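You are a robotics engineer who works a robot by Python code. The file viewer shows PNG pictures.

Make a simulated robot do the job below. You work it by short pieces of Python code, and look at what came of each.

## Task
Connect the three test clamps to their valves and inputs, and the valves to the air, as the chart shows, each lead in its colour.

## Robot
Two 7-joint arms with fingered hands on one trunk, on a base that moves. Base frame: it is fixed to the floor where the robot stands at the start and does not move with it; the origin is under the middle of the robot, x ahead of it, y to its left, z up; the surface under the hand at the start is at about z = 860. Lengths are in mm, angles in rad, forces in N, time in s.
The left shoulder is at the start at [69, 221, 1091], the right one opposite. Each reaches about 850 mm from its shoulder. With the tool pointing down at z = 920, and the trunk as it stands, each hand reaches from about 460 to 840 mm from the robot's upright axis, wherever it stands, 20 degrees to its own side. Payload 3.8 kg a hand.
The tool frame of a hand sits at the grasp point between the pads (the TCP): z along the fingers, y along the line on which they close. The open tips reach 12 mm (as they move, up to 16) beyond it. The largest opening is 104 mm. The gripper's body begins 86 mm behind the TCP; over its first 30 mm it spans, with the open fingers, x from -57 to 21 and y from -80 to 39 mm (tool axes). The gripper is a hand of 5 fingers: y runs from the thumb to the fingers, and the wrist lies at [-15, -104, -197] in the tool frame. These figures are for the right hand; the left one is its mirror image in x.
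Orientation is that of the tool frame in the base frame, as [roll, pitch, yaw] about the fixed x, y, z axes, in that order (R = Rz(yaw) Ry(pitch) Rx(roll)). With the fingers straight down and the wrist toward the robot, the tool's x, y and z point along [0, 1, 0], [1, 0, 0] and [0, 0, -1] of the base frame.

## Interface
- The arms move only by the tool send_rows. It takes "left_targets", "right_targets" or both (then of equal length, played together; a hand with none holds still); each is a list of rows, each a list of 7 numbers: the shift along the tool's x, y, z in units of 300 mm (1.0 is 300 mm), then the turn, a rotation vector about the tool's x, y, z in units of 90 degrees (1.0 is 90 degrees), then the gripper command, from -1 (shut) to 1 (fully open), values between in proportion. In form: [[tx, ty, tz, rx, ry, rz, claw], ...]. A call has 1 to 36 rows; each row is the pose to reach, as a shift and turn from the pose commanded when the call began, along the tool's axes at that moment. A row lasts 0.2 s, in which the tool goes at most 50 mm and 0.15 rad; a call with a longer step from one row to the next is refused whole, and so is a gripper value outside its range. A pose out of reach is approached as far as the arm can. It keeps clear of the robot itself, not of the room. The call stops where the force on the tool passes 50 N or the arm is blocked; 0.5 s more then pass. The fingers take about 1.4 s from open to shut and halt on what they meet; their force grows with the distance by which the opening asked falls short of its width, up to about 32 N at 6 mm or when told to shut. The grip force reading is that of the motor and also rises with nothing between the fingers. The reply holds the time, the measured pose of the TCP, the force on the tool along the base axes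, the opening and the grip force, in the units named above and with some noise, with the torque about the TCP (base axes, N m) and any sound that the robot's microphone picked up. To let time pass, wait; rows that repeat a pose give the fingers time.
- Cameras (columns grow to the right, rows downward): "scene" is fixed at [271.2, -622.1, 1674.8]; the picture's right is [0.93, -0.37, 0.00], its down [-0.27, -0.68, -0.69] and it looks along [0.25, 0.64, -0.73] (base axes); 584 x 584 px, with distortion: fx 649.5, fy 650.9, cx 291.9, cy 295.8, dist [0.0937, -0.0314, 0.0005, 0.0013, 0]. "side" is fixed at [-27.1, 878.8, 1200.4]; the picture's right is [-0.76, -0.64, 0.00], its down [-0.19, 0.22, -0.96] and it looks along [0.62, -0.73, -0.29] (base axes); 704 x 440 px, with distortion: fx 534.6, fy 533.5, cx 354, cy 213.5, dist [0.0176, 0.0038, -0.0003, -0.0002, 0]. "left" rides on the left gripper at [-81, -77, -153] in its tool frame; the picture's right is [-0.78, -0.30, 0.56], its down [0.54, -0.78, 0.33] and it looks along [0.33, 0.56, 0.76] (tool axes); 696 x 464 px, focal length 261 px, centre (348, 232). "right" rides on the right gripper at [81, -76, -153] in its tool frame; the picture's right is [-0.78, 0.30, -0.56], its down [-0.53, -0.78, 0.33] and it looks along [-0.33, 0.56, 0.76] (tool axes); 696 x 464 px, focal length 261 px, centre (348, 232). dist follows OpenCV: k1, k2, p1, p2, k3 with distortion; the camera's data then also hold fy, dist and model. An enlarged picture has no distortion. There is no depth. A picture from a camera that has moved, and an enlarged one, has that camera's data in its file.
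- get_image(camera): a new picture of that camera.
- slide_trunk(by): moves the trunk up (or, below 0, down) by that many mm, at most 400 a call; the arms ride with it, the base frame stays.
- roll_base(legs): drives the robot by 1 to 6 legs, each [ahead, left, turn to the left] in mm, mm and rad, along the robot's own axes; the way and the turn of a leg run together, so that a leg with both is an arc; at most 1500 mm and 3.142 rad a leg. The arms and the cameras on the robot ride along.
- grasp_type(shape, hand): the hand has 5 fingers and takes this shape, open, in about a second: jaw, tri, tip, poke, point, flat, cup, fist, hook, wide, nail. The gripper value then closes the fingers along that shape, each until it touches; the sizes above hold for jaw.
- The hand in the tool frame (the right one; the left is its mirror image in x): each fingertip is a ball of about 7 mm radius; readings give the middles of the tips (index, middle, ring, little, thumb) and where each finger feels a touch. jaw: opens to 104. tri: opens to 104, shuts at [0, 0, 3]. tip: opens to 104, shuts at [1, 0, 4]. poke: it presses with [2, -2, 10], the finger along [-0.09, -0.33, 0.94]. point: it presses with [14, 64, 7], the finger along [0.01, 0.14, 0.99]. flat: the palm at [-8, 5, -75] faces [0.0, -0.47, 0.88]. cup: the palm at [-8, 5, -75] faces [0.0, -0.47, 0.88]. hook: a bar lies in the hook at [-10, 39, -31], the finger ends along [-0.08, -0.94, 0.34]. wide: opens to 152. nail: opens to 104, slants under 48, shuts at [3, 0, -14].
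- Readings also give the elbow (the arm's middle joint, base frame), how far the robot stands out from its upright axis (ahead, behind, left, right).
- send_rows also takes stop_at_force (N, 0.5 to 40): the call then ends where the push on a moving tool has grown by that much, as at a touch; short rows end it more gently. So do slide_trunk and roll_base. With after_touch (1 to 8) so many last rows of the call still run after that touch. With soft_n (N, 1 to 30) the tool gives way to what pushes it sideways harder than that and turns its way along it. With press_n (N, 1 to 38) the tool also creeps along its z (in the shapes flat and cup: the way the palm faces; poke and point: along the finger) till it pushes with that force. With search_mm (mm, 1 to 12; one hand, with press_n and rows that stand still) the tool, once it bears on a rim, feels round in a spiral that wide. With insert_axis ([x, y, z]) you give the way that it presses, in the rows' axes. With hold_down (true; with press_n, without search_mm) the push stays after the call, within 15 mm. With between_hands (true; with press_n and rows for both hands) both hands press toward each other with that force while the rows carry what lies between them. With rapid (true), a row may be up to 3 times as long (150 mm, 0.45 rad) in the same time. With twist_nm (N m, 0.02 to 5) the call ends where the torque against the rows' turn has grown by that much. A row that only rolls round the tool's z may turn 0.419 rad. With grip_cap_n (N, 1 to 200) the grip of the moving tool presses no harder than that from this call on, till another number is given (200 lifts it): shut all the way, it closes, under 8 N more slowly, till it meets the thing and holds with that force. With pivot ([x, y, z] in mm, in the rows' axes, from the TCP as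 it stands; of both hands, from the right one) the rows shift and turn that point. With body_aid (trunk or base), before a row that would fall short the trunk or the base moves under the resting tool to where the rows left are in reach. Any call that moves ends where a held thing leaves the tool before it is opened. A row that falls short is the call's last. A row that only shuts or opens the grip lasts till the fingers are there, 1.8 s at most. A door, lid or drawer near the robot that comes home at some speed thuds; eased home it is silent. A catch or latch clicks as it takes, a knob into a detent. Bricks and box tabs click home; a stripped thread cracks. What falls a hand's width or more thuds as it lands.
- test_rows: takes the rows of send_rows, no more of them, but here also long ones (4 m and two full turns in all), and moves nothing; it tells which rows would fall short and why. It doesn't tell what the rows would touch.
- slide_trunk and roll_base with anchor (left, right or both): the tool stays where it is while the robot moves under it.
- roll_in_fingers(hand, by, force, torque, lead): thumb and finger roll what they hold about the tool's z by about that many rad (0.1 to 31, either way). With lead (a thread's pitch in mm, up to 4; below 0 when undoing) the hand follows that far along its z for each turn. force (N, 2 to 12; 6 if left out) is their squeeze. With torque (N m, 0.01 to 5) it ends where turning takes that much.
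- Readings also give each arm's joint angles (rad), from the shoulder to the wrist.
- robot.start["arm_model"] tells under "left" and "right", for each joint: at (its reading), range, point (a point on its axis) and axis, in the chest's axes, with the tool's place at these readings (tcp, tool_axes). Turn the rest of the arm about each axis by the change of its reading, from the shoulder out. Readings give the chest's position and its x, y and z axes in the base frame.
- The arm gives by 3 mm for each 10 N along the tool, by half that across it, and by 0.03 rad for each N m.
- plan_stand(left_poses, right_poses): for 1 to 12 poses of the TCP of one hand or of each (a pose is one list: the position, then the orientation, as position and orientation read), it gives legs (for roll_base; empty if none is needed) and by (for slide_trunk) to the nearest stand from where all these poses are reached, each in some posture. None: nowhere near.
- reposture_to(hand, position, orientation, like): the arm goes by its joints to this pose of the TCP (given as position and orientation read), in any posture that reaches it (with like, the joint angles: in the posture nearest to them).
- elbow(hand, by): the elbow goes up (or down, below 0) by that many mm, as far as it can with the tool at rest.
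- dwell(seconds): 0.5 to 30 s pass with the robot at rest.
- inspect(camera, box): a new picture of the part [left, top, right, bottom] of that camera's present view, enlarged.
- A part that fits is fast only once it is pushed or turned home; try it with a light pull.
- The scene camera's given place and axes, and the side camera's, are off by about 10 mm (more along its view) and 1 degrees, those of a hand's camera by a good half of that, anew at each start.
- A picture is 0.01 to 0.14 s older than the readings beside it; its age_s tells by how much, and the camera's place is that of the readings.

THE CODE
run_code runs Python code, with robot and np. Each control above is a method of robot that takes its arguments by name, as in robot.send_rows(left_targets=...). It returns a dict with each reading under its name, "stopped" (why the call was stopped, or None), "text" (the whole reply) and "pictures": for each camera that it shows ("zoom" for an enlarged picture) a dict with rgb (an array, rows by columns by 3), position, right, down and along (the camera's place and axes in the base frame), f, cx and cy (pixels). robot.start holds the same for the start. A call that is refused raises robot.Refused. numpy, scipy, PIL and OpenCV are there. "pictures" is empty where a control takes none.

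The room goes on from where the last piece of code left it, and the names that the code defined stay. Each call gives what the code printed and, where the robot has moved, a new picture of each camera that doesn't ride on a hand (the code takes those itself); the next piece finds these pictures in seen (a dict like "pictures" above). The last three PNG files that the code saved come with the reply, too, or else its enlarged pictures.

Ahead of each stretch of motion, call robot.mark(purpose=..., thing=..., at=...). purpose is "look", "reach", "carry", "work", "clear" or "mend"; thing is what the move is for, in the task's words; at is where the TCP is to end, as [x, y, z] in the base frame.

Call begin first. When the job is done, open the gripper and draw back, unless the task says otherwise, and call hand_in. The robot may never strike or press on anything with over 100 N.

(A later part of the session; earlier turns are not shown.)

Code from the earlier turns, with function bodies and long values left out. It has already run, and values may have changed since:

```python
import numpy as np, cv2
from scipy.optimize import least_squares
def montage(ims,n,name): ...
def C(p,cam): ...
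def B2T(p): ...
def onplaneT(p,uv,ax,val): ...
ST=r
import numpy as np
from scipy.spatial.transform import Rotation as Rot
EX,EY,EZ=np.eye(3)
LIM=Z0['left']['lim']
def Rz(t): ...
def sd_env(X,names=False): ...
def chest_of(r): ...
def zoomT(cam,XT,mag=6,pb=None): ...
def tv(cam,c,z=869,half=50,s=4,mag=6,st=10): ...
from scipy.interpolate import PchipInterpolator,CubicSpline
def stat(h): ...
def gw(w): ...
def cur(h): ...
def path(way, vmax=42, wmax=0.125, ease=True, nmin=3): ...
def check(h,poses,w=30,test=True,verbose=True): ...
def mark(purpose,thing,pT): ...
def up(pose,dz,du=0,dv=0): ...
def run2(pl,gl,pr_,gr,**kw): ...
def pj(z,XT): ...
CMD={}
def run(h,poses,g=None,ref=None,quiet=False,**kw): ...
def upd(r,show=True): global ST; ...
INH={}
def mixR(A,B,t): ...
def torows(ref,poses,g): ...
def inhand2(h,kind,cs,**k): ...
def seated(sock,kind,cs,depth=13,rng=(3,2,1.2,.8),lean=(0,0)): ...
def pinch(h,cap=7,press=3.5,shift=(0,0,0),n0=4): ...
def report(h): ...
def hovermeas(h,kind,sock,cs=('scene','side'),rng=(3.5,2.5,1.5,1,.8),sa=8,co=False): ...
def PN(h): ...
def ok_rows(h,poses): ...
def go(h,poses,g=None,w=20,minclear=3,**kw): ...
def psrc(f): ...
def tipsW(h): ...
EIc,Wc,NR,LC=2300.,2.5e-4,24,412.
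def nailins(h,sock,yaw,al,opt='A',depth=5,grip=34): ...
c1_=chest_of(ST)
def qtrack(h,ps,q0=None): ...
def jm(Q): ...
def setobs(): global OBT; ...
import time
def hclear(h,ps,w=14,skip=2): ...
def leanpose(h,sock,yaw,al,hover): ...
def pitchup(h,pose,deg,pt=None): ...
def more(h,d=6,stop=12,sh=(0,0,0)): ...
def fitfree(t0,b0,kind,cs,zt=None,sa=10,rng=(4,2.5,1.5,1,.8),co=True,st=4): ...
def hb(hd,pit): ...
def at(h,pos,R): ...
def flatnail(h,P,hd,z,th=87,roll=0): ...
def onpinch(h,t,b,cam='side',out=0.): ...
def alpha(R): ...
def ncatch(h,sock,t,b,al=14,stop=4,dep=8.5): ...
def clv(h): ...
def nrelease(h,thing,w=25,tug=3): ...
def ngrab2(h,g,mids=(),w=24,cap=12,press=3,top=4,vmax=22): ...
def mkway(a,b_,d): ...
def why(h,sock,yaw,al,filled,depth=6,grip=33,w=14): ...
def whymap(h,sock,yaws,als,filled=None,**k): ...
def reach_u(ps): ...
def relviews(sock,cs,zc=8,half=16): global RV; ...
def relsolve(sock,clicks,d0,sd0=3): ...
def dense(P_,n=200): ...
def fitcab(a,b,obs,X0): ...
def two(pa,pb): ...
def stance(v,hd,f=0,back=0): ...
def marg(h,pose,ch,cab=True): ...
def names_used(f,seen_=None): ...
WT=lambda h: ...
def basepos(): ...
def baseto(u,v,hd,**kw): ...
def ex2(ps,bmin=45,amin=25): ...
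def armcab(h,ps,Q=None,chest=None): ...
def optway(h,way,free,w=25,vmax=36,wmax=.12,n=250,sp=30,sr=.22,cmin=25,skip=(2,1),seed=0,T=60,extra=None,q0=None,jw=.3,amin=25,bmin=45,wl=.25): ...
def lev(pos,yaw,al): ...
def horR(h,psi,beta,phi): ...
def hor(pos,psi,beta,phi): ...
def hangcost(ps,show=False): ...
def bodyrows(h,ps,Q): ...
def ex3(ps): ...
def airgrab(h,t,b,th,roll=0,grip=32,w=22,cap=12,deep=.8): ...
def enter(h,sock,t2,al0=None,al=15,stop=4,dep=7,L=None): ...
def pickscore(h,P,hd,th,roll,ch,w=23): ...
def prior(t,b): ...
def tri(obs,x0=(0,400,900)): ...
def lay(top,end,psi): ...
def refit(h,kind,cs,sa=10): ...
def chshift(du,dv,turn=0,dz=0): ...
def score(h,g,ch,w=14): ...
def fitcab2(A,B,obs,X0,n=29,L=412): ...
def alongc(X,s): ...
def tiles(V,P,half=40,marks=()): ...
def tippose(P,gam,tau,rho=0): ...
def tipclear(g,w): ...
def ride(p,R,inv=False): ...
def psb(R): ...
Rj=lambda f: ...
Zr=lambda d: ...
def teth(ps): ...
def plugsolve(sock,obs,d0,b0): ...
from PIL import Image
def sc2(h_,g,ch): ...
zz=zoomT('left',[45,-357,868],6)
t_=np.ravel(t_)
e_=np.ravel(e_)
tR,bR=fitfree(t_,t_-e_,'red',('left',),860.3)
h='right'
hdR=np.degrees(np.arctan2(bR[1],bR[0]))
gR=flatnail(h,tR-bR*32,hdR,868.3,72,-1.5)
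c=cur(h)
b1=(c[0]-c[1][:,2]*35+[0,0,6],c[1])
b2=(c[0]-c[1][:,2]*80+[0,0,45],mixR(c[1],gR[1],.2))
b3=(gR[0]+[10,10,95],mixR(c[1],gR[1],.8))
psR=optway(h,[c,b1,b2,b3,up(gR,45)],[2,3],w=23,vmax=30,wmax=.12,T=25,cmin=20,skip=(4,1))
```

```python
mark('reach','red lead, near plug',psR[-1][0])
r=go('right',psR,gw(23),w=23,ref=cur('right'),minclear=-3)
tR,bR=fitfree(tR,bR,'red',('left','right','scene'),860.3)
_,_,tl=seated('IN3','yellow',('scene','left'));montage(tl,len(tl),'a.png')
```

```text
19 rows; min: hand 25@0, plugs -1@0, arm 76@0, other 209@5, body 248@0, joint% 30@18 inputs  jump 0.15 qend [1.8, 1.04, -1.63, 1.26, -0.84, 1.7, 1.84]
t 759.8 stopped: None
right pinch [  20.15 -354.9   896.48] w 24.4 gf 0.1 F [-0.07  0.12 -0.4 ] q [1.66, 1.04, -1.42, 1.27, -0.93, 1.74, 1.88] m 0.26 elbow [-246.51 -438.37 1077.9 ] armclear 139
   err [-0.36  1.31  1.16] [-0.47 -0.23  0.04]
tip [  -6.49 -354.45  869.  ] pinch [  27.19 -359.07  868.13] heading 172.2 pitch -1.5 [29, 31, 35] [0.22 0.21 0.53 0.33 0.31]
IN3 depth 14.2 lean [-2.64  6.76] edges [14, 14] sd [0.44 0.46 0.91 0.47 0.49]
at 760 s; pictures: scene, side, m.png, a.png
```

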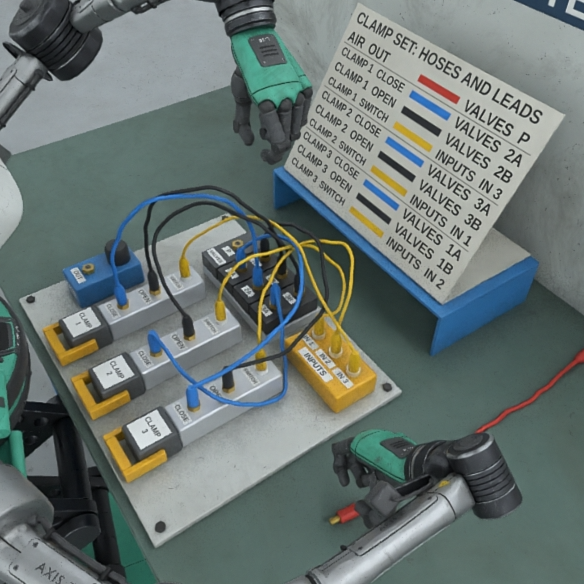

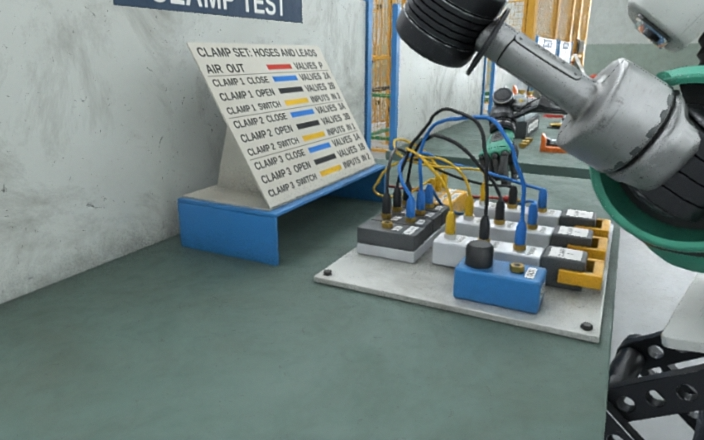

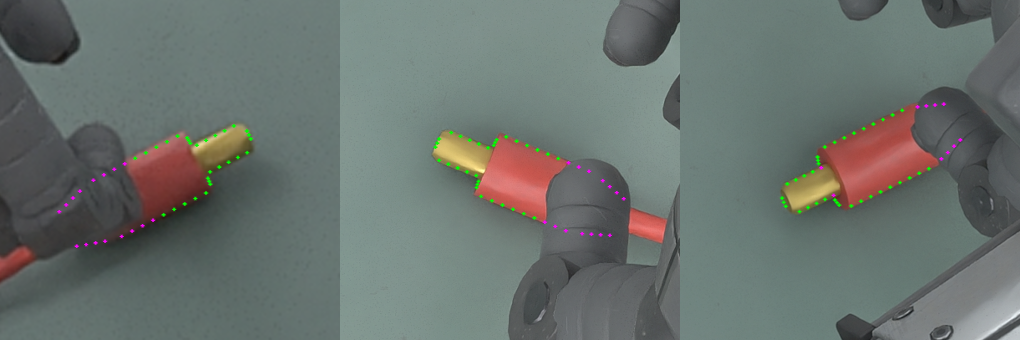

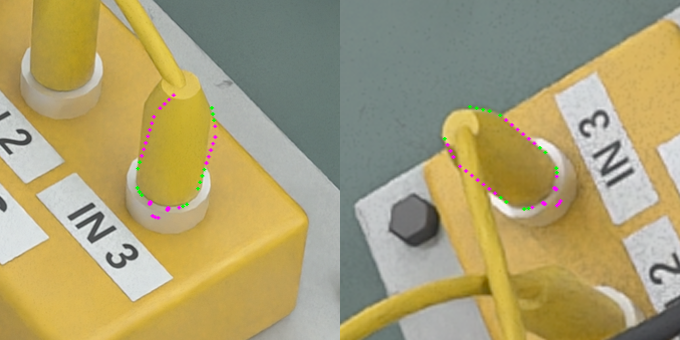

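```python
h='right';hdR=np.degrees(np.arctan2(bR[1],bR[0]));gR=flatnail(h,tR-bR*32,hdR,868.3,72,-1.5)
mark('reach','red lead, near plug',gR[0])
r=ngrab2(h,gR,w=23,cap=12)
p_,R_=cur(h);INH[h]=((tR-p_)@R_,bR@R_)
t_,b_=refit(h,'red',('left','right','scene'),6)
```

```text
4 rows; min: hand 5@3, plugs 123@0, arm 118@3, other 326@0, body 279@3, joint% 27@0 table  jump 0.05 qend [1.63, 1.02, -1.51, 1.22, -0.92, 1.68, 1.79]
t 761.0 stopped: None
right pinch [  22.4  -358.3   853.99] w 24.4 gf 0.1 F [-0.29 -0.34  0.5 ] q [1.58, 1.02, -1.44, 1.22, -0.94, 1.7, 1.8] m 0.31 elbow [-241.11 -436.91 1062.  ] armclear 117
   err [ 0.55 -0.96 -0.34] [ 0.2  -0.14 -0.14]
t 763.8 stopped: None
  > left_mean force: [0.13, -0.09, -0.07]
  > right_mean force: [0.39, -0.18, 1.71]
  > right_touch: [[3.6, 8.4, -14.5], -, -, -, [2.9, -8.4, -15.0]]
right pinch [  22.49 -357.08  848.78] w 11.0 gf 12.2 F [ 1.29 -1.04  3.3 ] q [1.57, 1.02, -1.44, 1.22, -0.94, 1.69, 1.79] m 0.32 elbow [-244.71 -439.02 1059.2 ] armclear 112
   err [ 1.08 -0.51 -5.54] [ 0.31 -0.22 -0.17]
   tips [  3.6  11.6 -14.1] [  2.8 -13.  -16.6] z [867.3, 868.6]
in hand: theta 71.0 skew -3.3 pinch from tip 32.8 lateral -0.3 outward -2.5
[  -7.69 -356.22  869.78] heading 175.3 pitch 1.3 [32, 36, 34]
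at 764 s; pictures: scene, side, m.png
```

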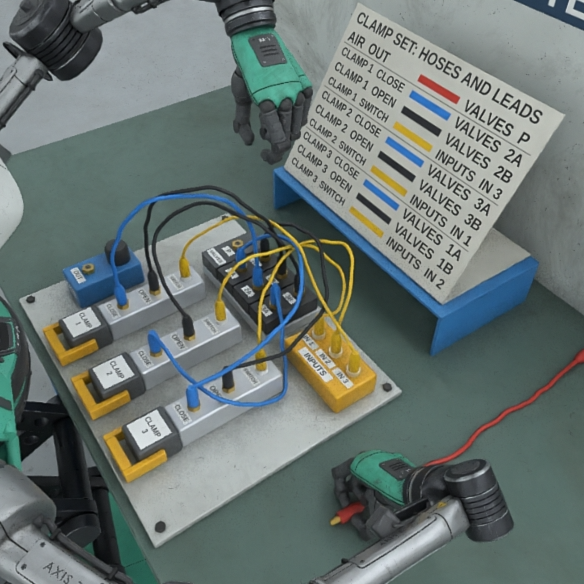

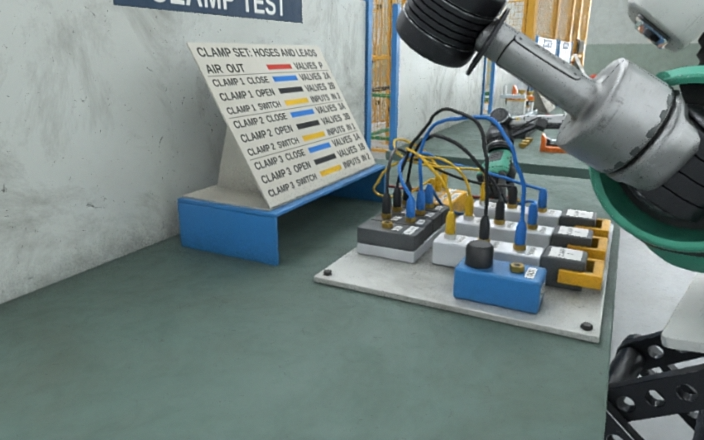

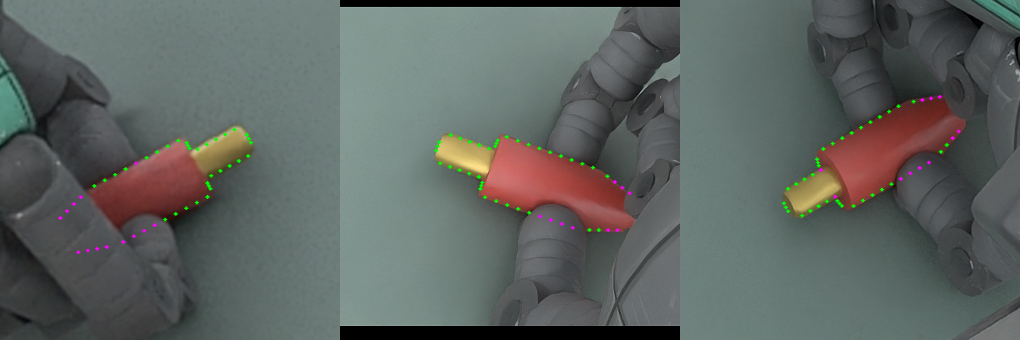

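```python
t0=time.time();res=[]
def Rn(h_,yaw,al):return nailins(h_,'P',yaw,al)[1]
for hd,v,back in[(-20,250,100),(-20,300,120),(-30,250,100),(-30,300,100),(-30,300,140),(-30,350,100),(-40,300,100),(-40,350,100)]:
    ch,u=stance(v,hd,0,back)
    a=[sc2('right',nailins('right','OUT',y,17),ch) for y in(-20,-10,0,10)];b=[sc2('left',nailins('left','P',y,17),ch) for y in(-90,-75,-60)]
    print(hd,v,round(u),'OUT',['%.2f/%.0f/%.0f'%(x[1],x[2],x[4]) for x in a],'P',['%.2f/%.0f'%(x[1],x[4]) for x in b])
chB,uB=stance(300,-30,0,110)
for P in[(-100,260),(-30,280),(40,280),(100,260),(-130,100),(-170,0)]:
    print(P,'R',[(y,al,'%.2f'%sc2('right',at('right',np.r_[np.array(P)-60*hb(y,0)[:2],1390],Rn('right',y,al)),chB)[1]) for y in(0,25,50) for al in(5,20)])
    print('    L',[(y,'%.2f/%.0f'%sc2('left',at('left',np.r_[P,1010],Rn('left',y,17)),chB)[1:3]) for y in(-75,-60,-45,-30,-15)])
print(time.time()-t0)
```

```text
-20 250 -483 OUT ['0.24/74/88', '0.32/94/79', '0.42/117/70', '0.42/138/61'] P ['0.00/0', '0.00/0', '0.74/110']
-20 300 -503 OUT ['0.28/107/88', '0.40/123/79', '0.48/143/70', '0.46/169/61'] P ['0.00/0', '0.00/0', '0.00/0']
-30 250 -490 OUT ['0.21/80/88', '0.31/105/79', '0.46/131/70', '0.44/150/61'] P ['0.00/0', '0.42/79', '0.77/110']
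-30 300 -490 OUT ['0.27/105/88', '0.41/125/79', '0.51/143/70', '0.47/167/61'] P ['0.00/0', '0.00/0', '0.75/110']
-30 300 -530 OUT ['0.23/131/88', '0.40/148/79', '0.48/165/70', '0.51/181/61'] P ['0.00/0', '0.00/0', '0.42/110']
-30 350 -490 OUT ['0.35/125/88', '0.48/143/79', '0.53/165/70', '0.42/189/61'] P ['0.00/0', '0.00/0', '0.71/110']
-40 300 -493 OUT ['0.26/107/88', '0.45/134/79', '0.51/150/70', '0.43/168/61'] P ['0.00/0', '0.57/79', '0.75/110']
-40 350 -493 OUT ['0.37/138/88', '0.57/148/79', '0.48/169/70', '0.52/184/61'] P ['0.00/0', '0.49/79', '0.80/110']
(-100, 260) R [(0, 5, '0.00'), (0, 20, '0.00'), (25, 5, '0.41'), (25, 20, '0.55'), (50, 5, '0.83'), (50, 20, '0.90')]
    L [(-75, '0.46/181'), (-60, '0.29/81'), (-45, '0.13/60'), (-30, '0.00/0'), (-15, '0.00/0')]
(-30, 280) R [(0, 5, '0.39'), (0, 20, '0.48'), (25, 5, '0.67'), (25, 20, '0.81'), (50, 5, '0.76'), (50, 20, '0.67')]
    L [(-75, '0.73/267'), (-60, '0.53/164'), (-45, '0.35/76'), (-30, '0.20/84'), (-15, '0.09/46')]
(40, 280) R [(0, 5, '0.61'), (0, 20, '0.61'), (25, 5, '0.75'), (25, 20, '0.67'), (50, 5, '0.48'), (50, 20, '0.33')]
    L [(-75, '0.85/309'), (-60, '0.81/256'), (-45, '0.60/170'), (-30, '0.42/83'), (-15, '0.30/80')]
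(100, 260) R [(0, 5, '0.60'), (0, 20, '0.55'), (25, 5, '0.60'), (25, 20, '0.49'), (50, 5, '0.00'), (50, 20, '0.00')]
    L [(-75, '0.71/299'), (-60, '1.07/303'), (-45, '0.84/243'), (-30, '0.65/202'), (-15, '0.51/110')]
(-130, 100) R [(0, 5, '0.16'), (0, 20, '0.30'), (25, 5, '0.50'), (25, 20, '0.62'), (50, 5, '0.64'), (50, 20, '0.53')]
    L [(-75, '0.55/94'), (-60, '0.38/58'), (-45, '0.26/44'), (-30, '0.20/103'), (-15, '0.21/42')]
(-170, 0) R [(0, 5, '0.24'), (0, 20, '0.37'), (25, 5, '0.65'), (25, 20, '0.75'), (50, 5, '0.36'), (50, 20, '0.26')]
    L [(-75, '0.68/153'), (-60, '0.53/81'), (-45, '0.25/145'), (-30, '0.05/116'), (-15, '0.25/32')]
5.301164865493774
at 764 s; pictures: none, as the robot has not moved
```

```python
h='right';c=cur(h);pc=c[0]+c[1]@PN(h)
wayR=[up(c,12),hor(pc+[15,0,70],-6,100,0),hor([60,-350,1090],-3,58,0),hor([15,-305,1240],5,20,0)]
pR=[up(c,4),up(c,12)]+path(wayR,vmax=30,wmax=.1)
Q=qtrack(h,pR);print(len(pR),np.minimum(Q-LIM[:,0],LIM[:,1]-Q).min(1).round(2),ok_rows(h,pR));o=check(h,pR,14)
X0=np.linspace(pc-bR*17,[459,-359,864],NR+1) if 0 else None
h='left';c=cur(h);eL=at(h,[37,310,1035],Rn('left',-37,17))
wayL=[c,(np.array([70,110,1235.]),mixR(c[1],eL[1],.35)),(np.array([50,270,1150.]),mixR(c[1],eL[1],.75)),eL]
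pL=optway(h,wayL,[1,2],w=26,vmax=32,wmax=.1,T=25,cmin=45)
print(hclear(h,pL,26).round());o=check(h,pL,26)
```

```text
21 [0.31 0.3  0.31 0.3  0.3  0.33 0.36 0.4  0.44 0.48 0.52 0.56 0.6  0.63 0.67 0.74 0.7  0.66 0.62 0.6  0.59] (True, 'every row is in reach')
21 rows; min: hand 3@0, plugs 120@5, arm 116@0, other 176@20, body 204@20, joint% 30@4 table  jump 0.21 qend [2.11, 1.54, -1.2, 1.92, -0.7, 1.04, 1.32]
   test: every row is in reach
opt: 118 tries J 5.1 rows 18 jm 0.25 clear 113 jump 0.27 armcab 202 body 67 qend [2.06, 2.27, -1.68, 2.24, -0.42, 1.18, 0.5] [[0.2, 0.0, 0.0, 0.0, 0.0, -0.1], [0.6, 0.8, -1.0, -0.0, -0.3, 0.0]] (True, 'every row is in reach')
[116. 115. 117. 121. 125. 127. 129. 131. 135. 142. 151. 162. 170. 172. 160. 132. 113. 107.]
18 rows; min: hand 99@0, plugs 182@17, arm 156@17, other 365@0, body 67@2, joint% 25@0 table  jump 0.27 qend [2.06, 2.27, -1.68, 2.24, -0.42, 1.18, 0.5]
   test: every row is in reach
at 764 s; pictures: scene, side
```

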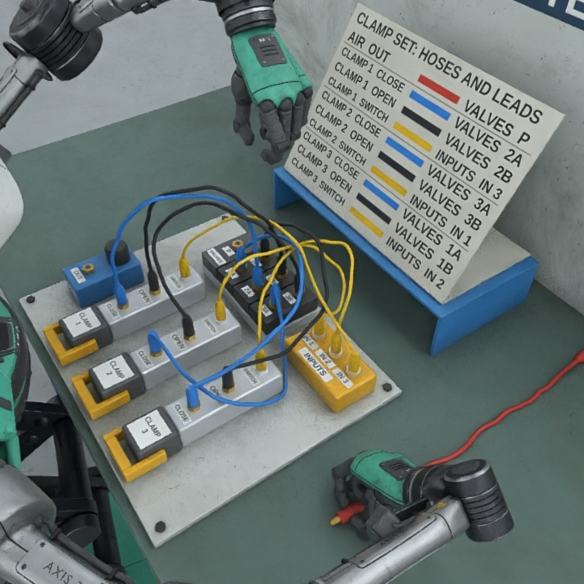

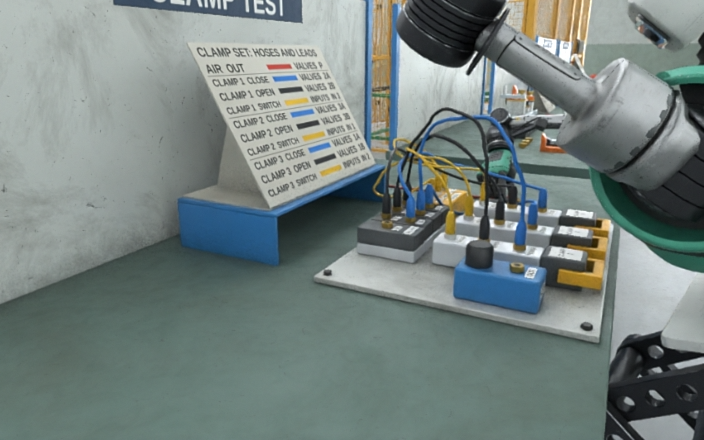

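```python
h='left';c=cur(h);eL=at(h,[80,305,1040],Rn('left',-37,17))
wayL=[c,(np.array([85,110,1235.]),mixR(c[1],eL[1],.35)),(np.array([85,260,1150.]),mixR(c[1],eL[1],.75)),eL]
pL=path(wayL,vmax=28,wmax=.09);o=check(h,pL,26);print(len(pL),hclear(h,pL,26).min(),armcab(h,pL).min())
assert np.nanmin(o[:,4])>40 and ok_rows(h,pL)[0]
mark('carry','red lead',pR[-1][0])
r=run2(pL,gw(28),pR,-1,grip_cap_n=18);CMD['left']=CMD['right']=None
h='right'
if not r['stopped']:
    time.sleep(.5);t_,b_=refit('right','red',('right','scene','side'),8)
```

```text
20 rows; min: hand 99@0, plugs 180@19, arm 177@0, other 363@0, body 70@2, joint% 24@0 table  jump 1.23 qend [1.62, 2.11, -1.42, 2.14, -0.18, 1.06, 0.29]
   test: every row is in reach
20 114.62748600889142 200.3270585161792
t 768.5 stopped: None
  > right_touch: [[4.3, 7.7, -13.5], -, -, -, [4.1, -8.3, -16.2]]
left pinch [  95.99  292.81 1036.58] w 28.1 gf 0.0 F [ 0.75  0.54 -0.9 ] q [2.23, 2.12, -1.79, 2.13, -0.5, 1.16, 0.6] m 0.38 elbow [-303.16  543.92 1027.7 ] armclear 111
   err [ 1.88 -0.93 -0.19] [-0.16  0.34  0.09]
right pinch [  32.91 -301.1  1233.98] w 9.3 gf 18.1 F [ 0.75  0.13 -1.4 ] q [1.95, 1.52, -1.02, 1.92, -0.72, 1.05, 1.34] m 0.60 elbow [-390.99 -461.35 1106.7 ] armclear 203
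   err [ 0.18  1.84 -1.84] [0.1  0.4  0.11]
in hand: theta 82.1 skew 2.1 pinch from tip 29.5 lateral 0.2 outward 2.6
[  10.2  -303.12 1208.21] heading 174.9 pitch 77.3 [27, 9, 26]
at 770 s; pictures: scene, side, m.png
```

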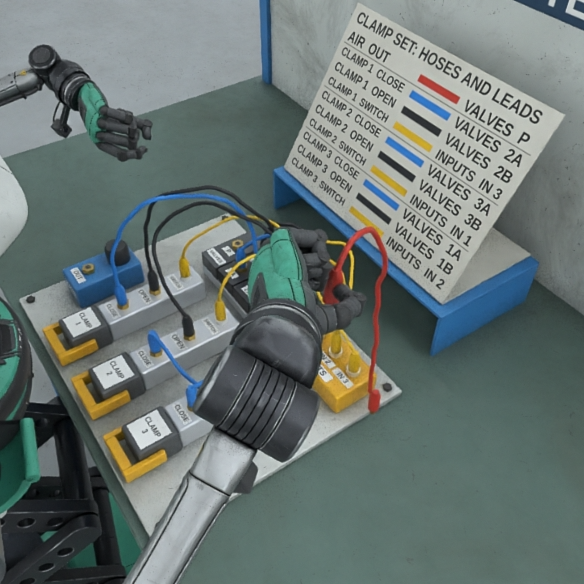

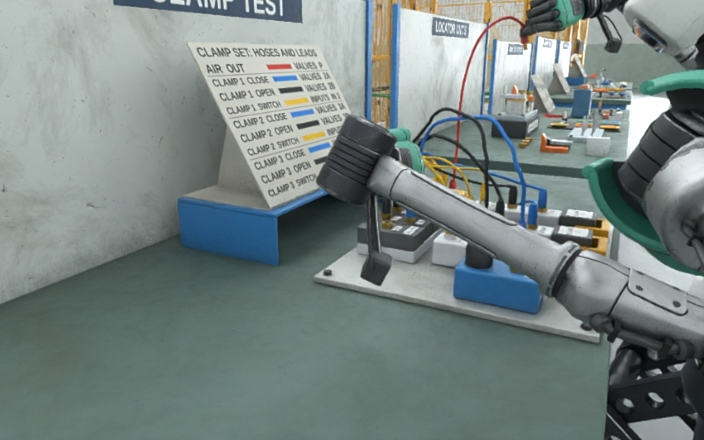

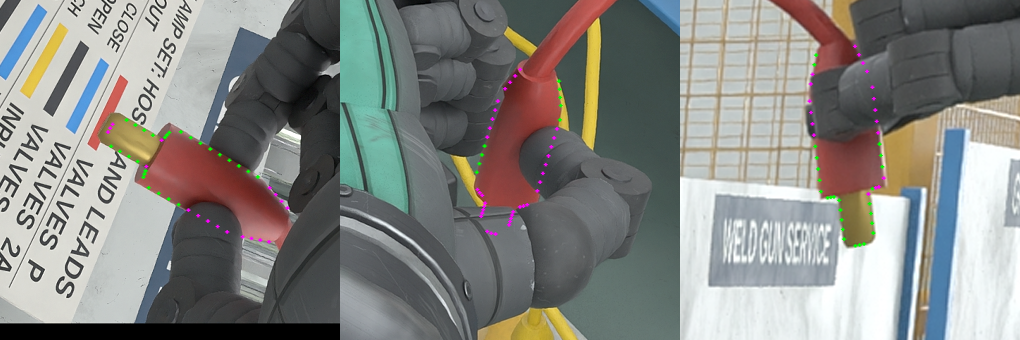

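```python
h='right';c=cur(h)
mark('carry','red lead',c[0]+[0,0,150])
r=run(h,[up(c,6)],g=-1,ref=c,grip_cap_n=26)
r=upd(robot.slide_trunk(by=150));CMD['left']=CMD['right']=None;stat('left');stat('right')
print(chest_of(ST)[0],c1_[0],basepos())
time.sleep(.6);t_,b_=refit('right','red',('right','scene','side'),8)
```

```text
t 771.0 stopped: None
  > right_touch: [[2.9, 7.5, -14.6], -, -, -, [2.5, -7.7, -16.5]]
right pinch [  33.34 -301.93 1240.8 ] w 9.3 gf 26.1 F [0.41 0.   0.  ] q [1.96, 1.51, -1.01, 1.91, -0.72, 1.07, 1.36] m 0.61 elbow [-391.11 -461.01 1109.7 ] armclear 203
   err [ 0.42 -0.82  0.8 ] [-0.21 -0.36 -0.02]
t 773.8 stopped: None
  > right_touch: [[2.6, 7.1, -14.6], -, -, -, [2.3, -7.8, -15.6]]
left pinch [  93.88  292.19 1186.17] w 28.1 gf 0.1 F [0.17 0.27 0.5 ] q [1.22, 1.96, -1.25, 2.02, -0.1, 1.0, 0.2] m 0.49 elbow [-311.93  563.66 1294.5 ] armclear 331
right pinch [  34.01 -301.26 1389.69] w 9.3 gf 26.2 F [-0.17  0.14  0.1 ] q [1.37, 1.33, -0.6, 1.79, -0.88, 1.11, 1.35] m 0.72 elbow [-385.62 -453.7  1257.5 ] armclear 339
[-393.06   64.56 1253.  ] [-393.51   44.6  1258.5 ] (array([-373.93,   60.3 ]), np.float64(-13.37081688194767))
in hand: theta 90.0 skew -6.4 pinch from tip 31.8 lateral -1.0 outward -0.3
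[   4.85 -309.51 1364.63] heading -156.5 pitch 68.8 [22, 4, 0]
at 775 s; pictures: scene, side, m.png
```

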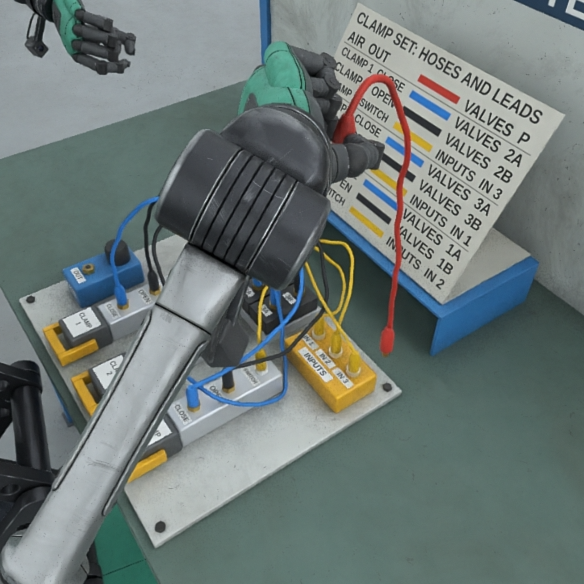

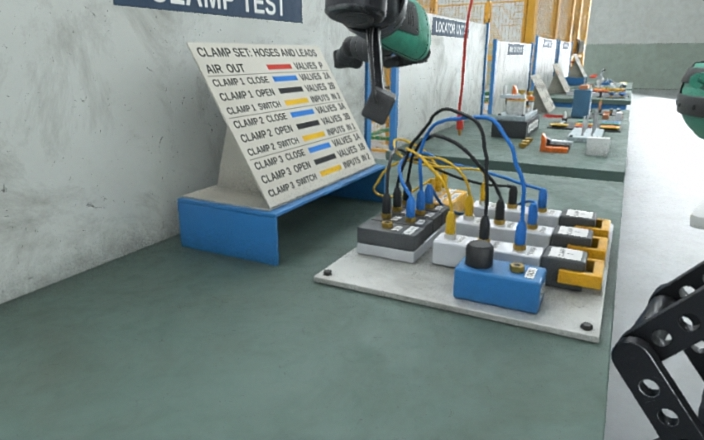

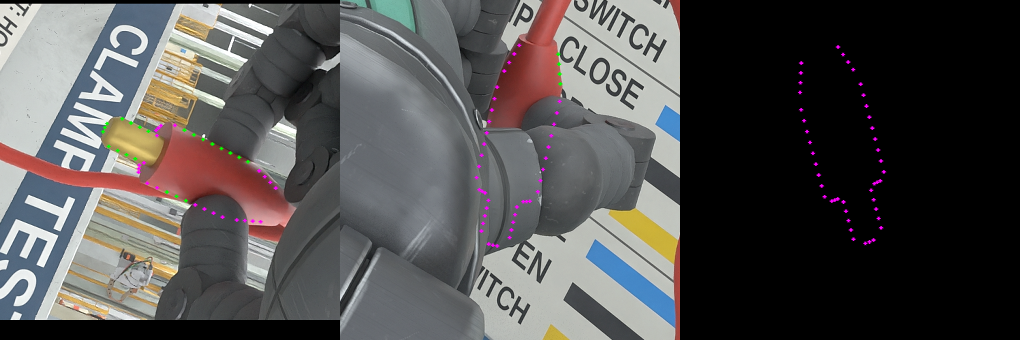

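```python
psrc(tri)
xh=tri([(C(seen['scene'],'scene'),(387,343)),(C(seen['side'],'side'),(461,127))]) if 0 else None
def tri2(obs,x0):
    s=least_squares(lambda x:np.concatenate([pj(z,x)[0]-uv for z,uv in obs]),np.array(x0,float));print(s.x.round(),s.fun.round(1));return s.x
xh=tri2([(C(seen['scene'],'scene'),(387,343)),(C(seen['side'],'side'),(461,127))],[150,-300,1030])
pA,hA=basepos();pB,hB=np.array([-480,320.]),-36
for f in np.linspace(0,1,6):
    p=pA+(pB-pA)*f;Z=Rz(np.radians((hB-hA)*f));X=np.r_[p,0]+Z@(xh-np.r_[pA,0]);Xs=X+np.outer(np.arange(-35,350,15),EZ)
    L_=np.r_[p,0]+Z@(cur('left')[0]-np.r_[pA,0])
    print(X.round(),'cables %.0f env %.0f'%(OBT.query(Xs)[0].min(),sd_env(Xs).min()),'left',L_.round())
```

```text
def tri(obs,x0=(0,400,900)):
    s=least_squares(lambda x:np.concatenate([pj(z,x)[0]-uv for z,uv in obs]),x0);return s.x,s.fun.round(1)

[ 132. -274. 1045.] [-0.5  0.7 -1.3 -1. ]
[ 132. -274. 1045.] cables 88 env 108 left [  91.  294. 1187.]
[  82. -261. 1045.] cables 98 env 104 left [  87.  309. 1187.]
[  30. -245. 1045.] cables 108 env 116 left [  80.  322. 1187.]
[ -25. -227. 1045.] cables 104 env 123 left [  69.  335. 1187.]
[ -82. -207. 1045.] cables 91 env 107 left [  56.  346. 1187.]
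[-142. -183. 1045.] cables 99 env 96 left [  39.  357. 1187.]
at 775 s; pictures: none, as the robot has not moved
```

```python
mark('carry','red lead',np.array([-240,-160,1390.]))
r=baseto(-480,320,-36);stat('left');stat('right');print(chest_of(ST)[0])
time.sleep(.5)
zr=zoomT('right',cur('right')[0]+cur('right')[1]@(INH['right'][0]-INH['right'][1]*15),5);Image.fromarray(zr['rgb']).save('a.png')
```

```text
leg [-204.83767836379306, 191.6682887900543, -0.39495375244672987]
t 778.6 stopped: None
  > right_touch: [[2.6, 7.6, -13.4], -, -, -, [3.5, -7.5, -15.0]]
(array([-482.37,  315.93]), np.float64(-36.174537128154434))
left pinch [  43.07  344.75 1186.58] w 28.1 gf 0.0 F [ 0.34 -0.29  0.7 ] q [1.22, 1.97, -1.25, 2.02, -0.1, 1.0, 0.2] m 0.49 elbow [-223.76  751.41 1292.6 ] armclear 333
right pinch [-246.77 -177.94 1391.49] w 9.8 gf 25.7 F [-0.18  0.97 -0.4 ] q [1.37, 1.33, -0.6, 1.79, -0.88, 1.12, 1.35] m 0.72 elbow [-689.45 -153.03 1254.1 ] armclear 481
[-494.2   326.95 1253.9 ]
at 780 s; pictures: scene, side, a.png
```

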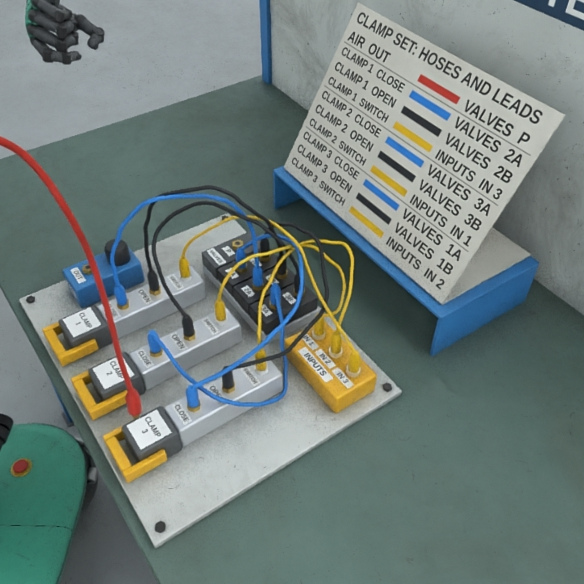

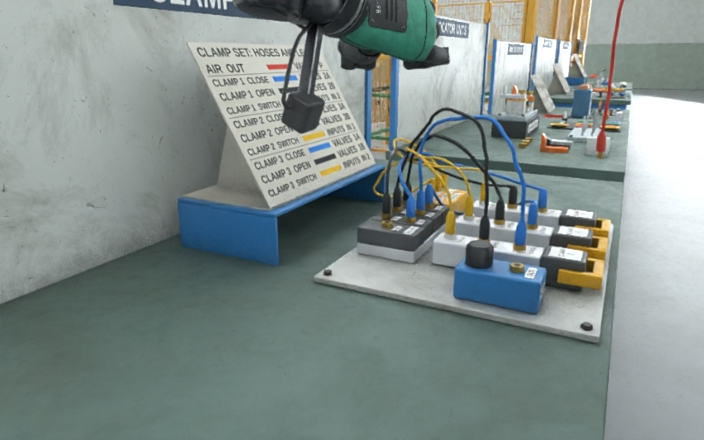

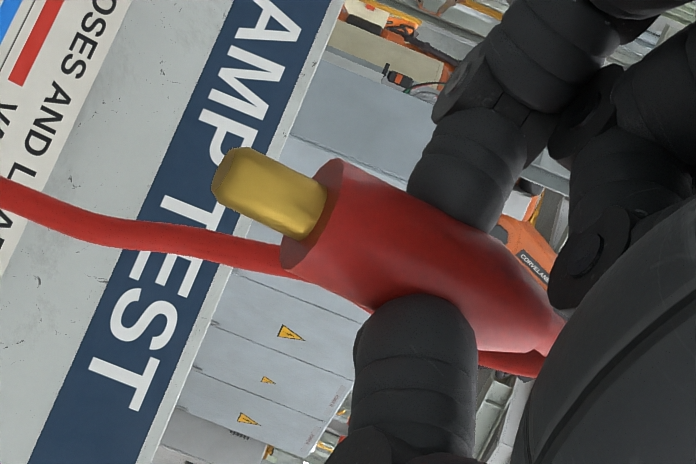

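```python
zl=robot.get_image(camera='left')['pictures']['left'];Image.fromarray(zl['rgb']).resize((1044,696)).save('l.png')
print(pj(C(zl,'left'),cur('right')[0]))
t_,b_=refit('right','red',('right','left'),10);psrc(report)
```

```text
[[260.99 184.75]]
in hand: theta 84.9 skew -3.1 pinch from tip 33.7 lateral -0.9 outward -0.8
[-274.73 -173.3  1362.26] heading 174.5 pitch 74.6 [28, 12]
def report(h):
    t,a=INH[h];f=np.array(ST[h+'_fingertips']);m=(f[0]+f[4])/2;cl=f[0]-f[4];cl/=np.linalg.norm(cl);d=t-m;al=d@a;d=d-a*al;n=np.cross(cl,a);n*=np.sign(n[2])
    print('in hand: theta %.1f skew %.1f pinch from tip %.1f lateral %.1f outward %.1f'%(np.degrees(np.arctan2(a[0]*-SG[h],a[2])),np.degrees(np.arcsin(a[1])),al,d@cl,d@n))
at 781 s; pictures: l.png, m.png
```

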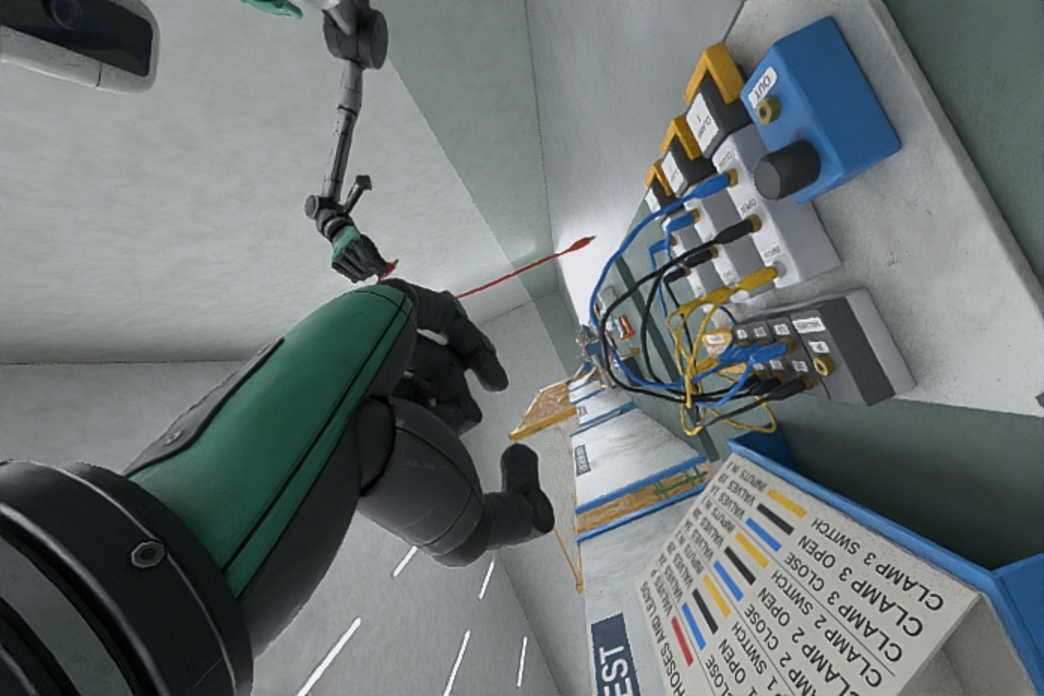

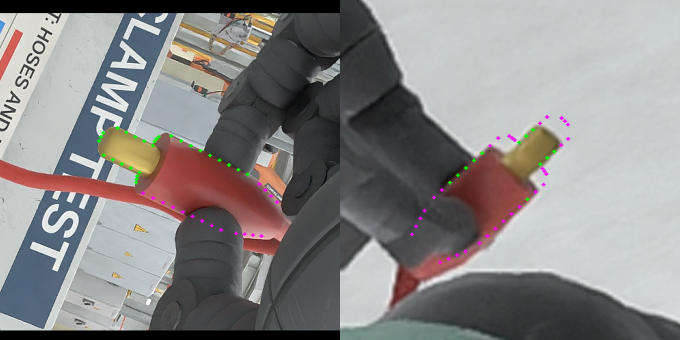

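```python
h='right';c=cur(h);pc=c[0]+c[1]@PN(h)
xh=tri2([(C(seen['scene'],'scene'),(134,403)),(C(seen['side'],'side'),(601,143))],[-150,-200,1030]);print('offset',(xh-pc).round(),'yaw',np.degrees(np.arctan2(c[1][1,2],c[1][0,2])))
def hangpt(p,R):
    pc=p+R@PN('right');y=np.arctan2(R[1,2],R[0,2])+np.radians(8);return pc+[115*np.cos(y),115*np.sin(y),-350]
def hcl(ps):return np.array([min(OBT.query(X)[0].min(),sd_env(X).min()+20) for X in[hangpt(p,R)+np.outer(np.arange(-35,300,20),EZ) for p,R in ps]])
wayR=[c,hor([-265,-10,1415],12,20,0),hor([-215,140,1415],28,20,0),hor([-70,215,1392],24,20,0)]
pR=optway(h,wayR,[1,2],w=12,vmax=32,wmax=.1,T=25,extra=lambda ps:max(0,85-hcl(ps).min())*.4,bmin=70)
print(hcl(pR).round());print(np.array([hangpt(*p) for p in pR]).round()[::2].tolist());o=check(h,pR,12)
h='left';c=cur(h);hp=hangpt(*pR[-1]);gL=at(h,hp,Rn('left',-60,17));eL=(gL[0]-gL[1][:,2]*85,gL[1])
pL=path([c,eL],vmax=14,nmin=8);o=check(h,pL,28);print(eL[0],hclear(h,pL+[gL],28).min())
```

```text
[-161. -177. 1043.] [ 0. -0.  0.  0.]
offset [ 103.   -4. -352.] yaw -17.95435005020474
opt: 110 tries J 4.8 rows 18 jm 0.60 clear 296 jump 0.08 armcab 360 body 85 qend [1.7, 0.33, -1.02, 1.6, -0.96, 0.93, 1.36] [[0.1, -0.0, 0.8, 0.4, 0.5, 0.2], [0.2, -0.4, 0.3, 0.8, 0.2, 0.0]] (True, 'every row is in reach')
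[106. 101. 110. 122. 120. 127. 106.  91.  85.  90. 104. 119. 113. 107. 107. 110. 117. 120.]
[[-150.0, -182.0, 1049.0], [-149.0, -109.0, 1070.0], [-151.0, -30.0, 1085.0], [-156.0, 49.0, 1090.0], [-147.0, 119.0, 1085.0], [-126.0, 184.0, 1077.0], [-85.0, 230.0, 1067.0], [-30.0, 259.0, 1055.0], [21.0, 274.0, 1044.0]]
18 rows; min: hand 99@0, plugs 395@17, arm 352@17, other 194@17, body 85@10, joint% 60@10 table  jump 0.08 qend [1.7, 0.33, -1.02, 1.6, -0.96, 0.93, 1.36]
   test: every row is in reach
12 rows; min: hand 99@0, plugs 240@11, arm 209@11, other 488@3, body 234@11, joint% 36@11 table  jump 0.07 qend [1.4, 1.95, -1.77, 2.15, -0.13, 0.82, -0.13]
   test: every row is in reach
[  -6.34  333.6  1064.75] 98.15522277743295
at 781 s; pictures: scene, side
```

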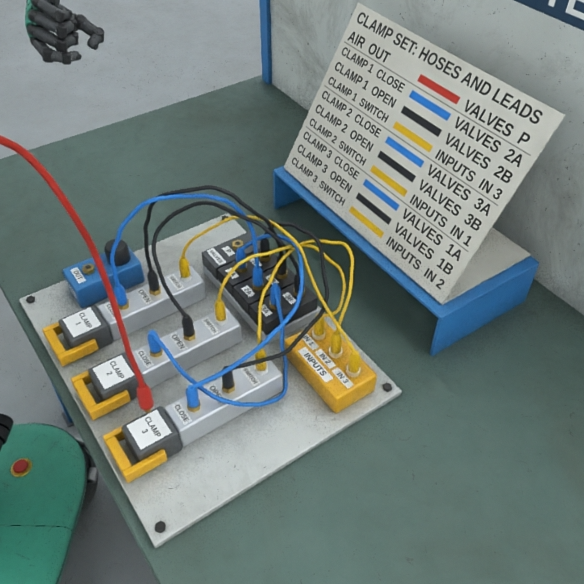

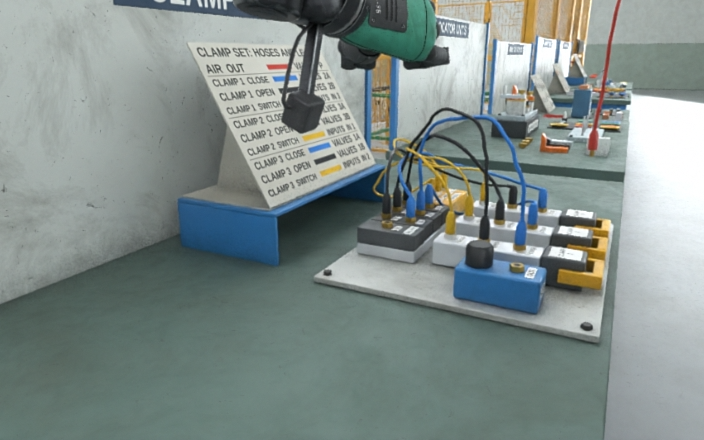

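```python
def retime(c,ps,n):
    P_=[c]+list(ps);X=np.array([p for p,R in P_]);s=np.r_[0,np.cumsum(np.linalg.norm(np.diff(X,axis=0),axis=1)+1e-6)];s/=s[-1]
    from scipy.spatial.transform import Slerp
    sl=Slerp(s,Rot.from_matrix(np.array([R for p,R in P_])));t=np.arange(1,n+1)/n;f=np.clip(t-np.sin(2*np.pi*t)/(2*np.pi),0,1)*.5+.5*(1-np.cos(np.pi*t))/2
    return [(PchipInterpolator(s,X)(x),sl(min(x,1)).as_matrix()) for x in f]
pR2=retime(cur('right'),pR,23);print(np.linalg.norm(np.diff([p for p,R in pR2],axis=0),axis=1).round())
h='left';c=cur(h);eL=(gL[0]-gL[1][:,2]*100,gL[1]);pL=[c]*6+retime(c,path([c,eL],vmax=14,nmin=8),16)
mark('carry','red lead',pR2[-1][0])
r=run2(pL,gw(30),pR2,-1);CMD['left']=CMD['right']=None
T_=[]
for i in range(5):
    a_=robot.get_image(camera='scene')['pictures']['scene'];m=(a_['rgb'][...,0].astype(int)-a_['rgb'][...,1]>60)&(a_['rgb'][...,0].astype(int)-a_['rgb'][...,2]>55)&(a_['rgb'][...,1]<80);m[:,330:]=0;m[300:]=0;yy,xx=np.nonzero(m);k=yy>yy.max()-12;print(xx[k].mean().round(1),yy.max())
```

```text
[ 4.  8. 12. 17. 22. 26. 30. 34. 36. 38. 39. 38. 36. 34. 30. 26. 22. 17. 12.  8.  4.  1.]
t 786.5 stopped: None
  > right_touch: [[3.1, 7.1, -14.5], -, -, -, [3.1, -7.5, -15.9]]
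left pinch [ -10.69  342.54 1070.08] w 30.1 gf 0.1 F [ 0.34 -0.7  -0.7 ] q [1.17, 2.0, -1.6, 2.17, -0.02, 0.85, -0.22] m 0.34 elbow [-233.5   753.27 1290.7 ] armclear 216
   err [ 1.02 -0.33  2.07] [ 0.27 -0.13 -0.31]
right pinch [ -53.38  222.06 1386.4 ] w 9.8 gf 26.2 F [ 0.25 -0.68 -0.2 ] q [1.68, 0.32, -1.0, 1.61, -0.99, 0.94, 1.37] m 0.72 elbow [-406.39  -99.56 1287.4 ] armclear 346
   err [ 0.52 -0.67 -1.44] [0.29 0.05 0.05]
114.6 169
114.0 168
114.6 168
114.9 168
114.9 168
at 787 s; pictures: scene, side
```

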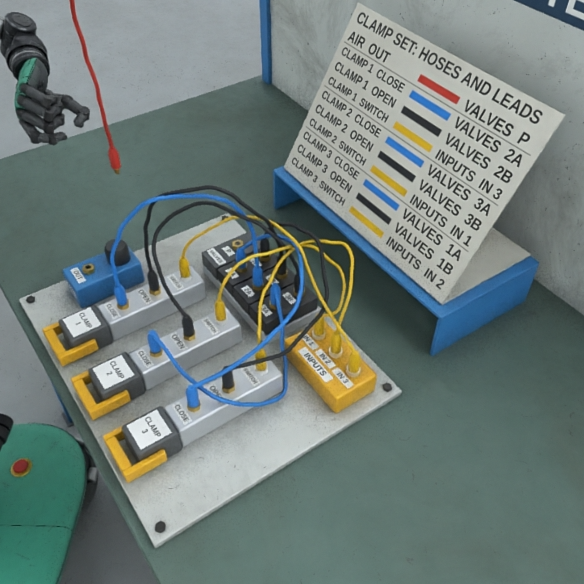

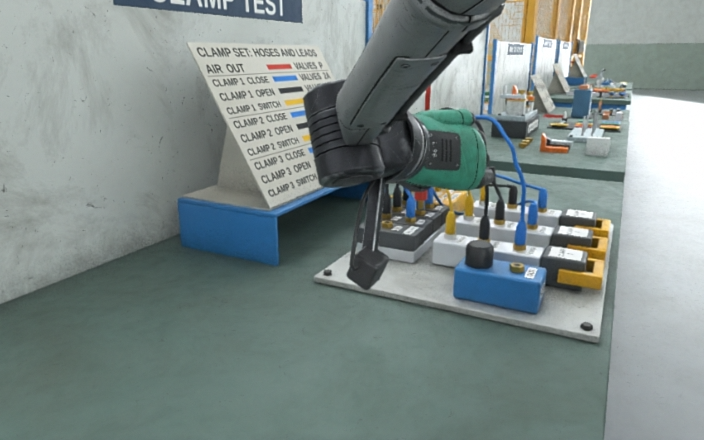

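```python
zl=robot.get_image(camera='left')['pictures']['left'];Image.fromarray(zl['rgb']).resize((1044,696)).save('l.png')
xs=np.ravel(onplaneT(C(seen['scene'],'scene'),[115,160],2,1040));print(xs,pj(C(zl,'left'),xs))
def redend(z,near):
    im=z['rgb'].astype(int);m=(im[...,0]-im[...,1]>45)&(im[...,0]-im[...,2]>45)&(im[...,1]<im[...,0]*.55);d=cv2.distanceTransform(m.astype(np.uint8),cv2.DIST_L2,5);yy,xx=np.mgrid[:m.shape[0],:m.shape[1]];d[np.hypot(xx-near[0],yy-near[1])>70]=0;k=d>d.max()*.8;return xx[k].mean(),yy[k].mean()
xh=tri2([(C(seen['scene'],'scene'),(115,159)),(C(zl,'left'),redend(zl,pj(C(zl,'left'),xs)[0]))],xs)
h='left';HT,HB=fitfree(xh-[0,0,26],hb(0,90),'red',('left','scene'),None)
```

```text
[  18.23  282.64 1040.  ] [[396.43 289.24]]
[  19.  284. 1041.] [ 0.1 -0.1  0.  -0.1]
tip [  18.1   285.43 1012.49] pinch [  18.8   286.15 1046.48] heading -134.4 pitch 88.3 [41, 45] [0.42 1.36 0.96 0.24 0.39]
at 787 s; pictures: l.png, m.png
```

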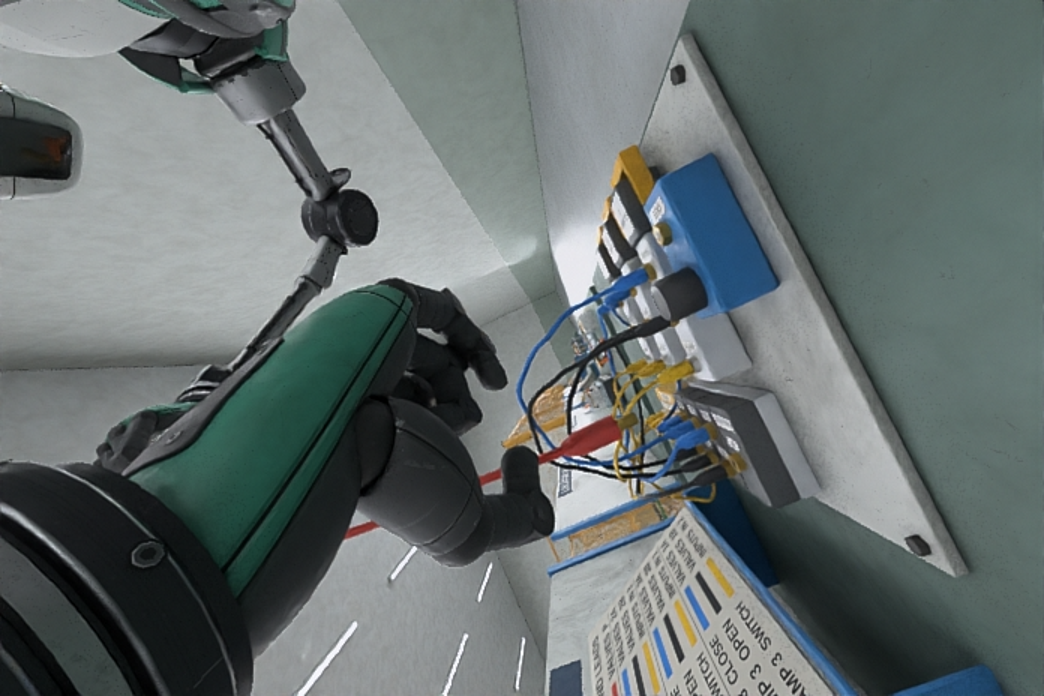

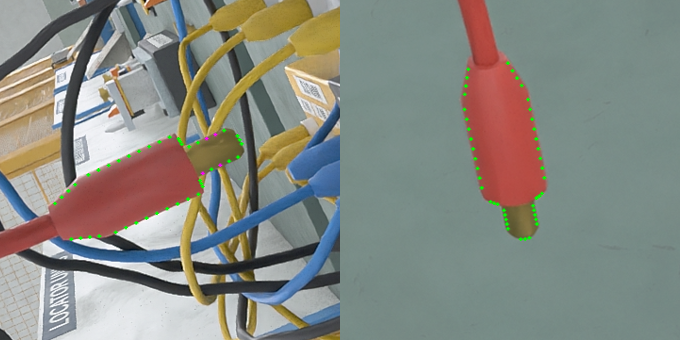

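```python
h='left';c=cur(h);gL=at(h,HT-HB*32,Rn('left',-60,15));pre=(gL[0]-gL[1][:,2]*16,gL[1])
mark('reach','red lead, other plug',gL[0])
r=run(h,path([c,(gL[0]-gL[1][:,2]*40,gL[1]),pre],vmax=20,nmin=3),g=gw(30),ref=c)
HT,HB=fitfree(HT,HB,'red',('left','scene','side','right'),None,sa=5)
I_,T_=tipsW(h);print(((HT-HB*32)-(I_+T_)/2)@cur(h)[1])
```

```text
t 788.8 stopped: None
  > right_touch: [[3.2, 6.4, -14.0], -, -, -, [3.4, -7.6, -16.0]]
left pinch [  20.55  283.54 1046.42] w 30.1 gf 0.1 F [-0.39  0.51 -0.8 ] q [1.19, 1.75, -1.63, 2.05, 0.05, 0.73, -0.3] m 0.46 elbow [-172.24  726.78 1260.6 ] armclear 184
   err [0.86 0.01 0.38] [-0.13  0.21  0.32]
tip [  18.34  286.17 1012.34] pinch [  19.09  285.86 1046.33] heading 157.6 pitch 88.6 [31, 45, 15, 21] [0.11 0.26 0.16 0.17 0.32]
[-0.54  0.41 16.15]
at 789 s; pictures: scene, side, m.png
```

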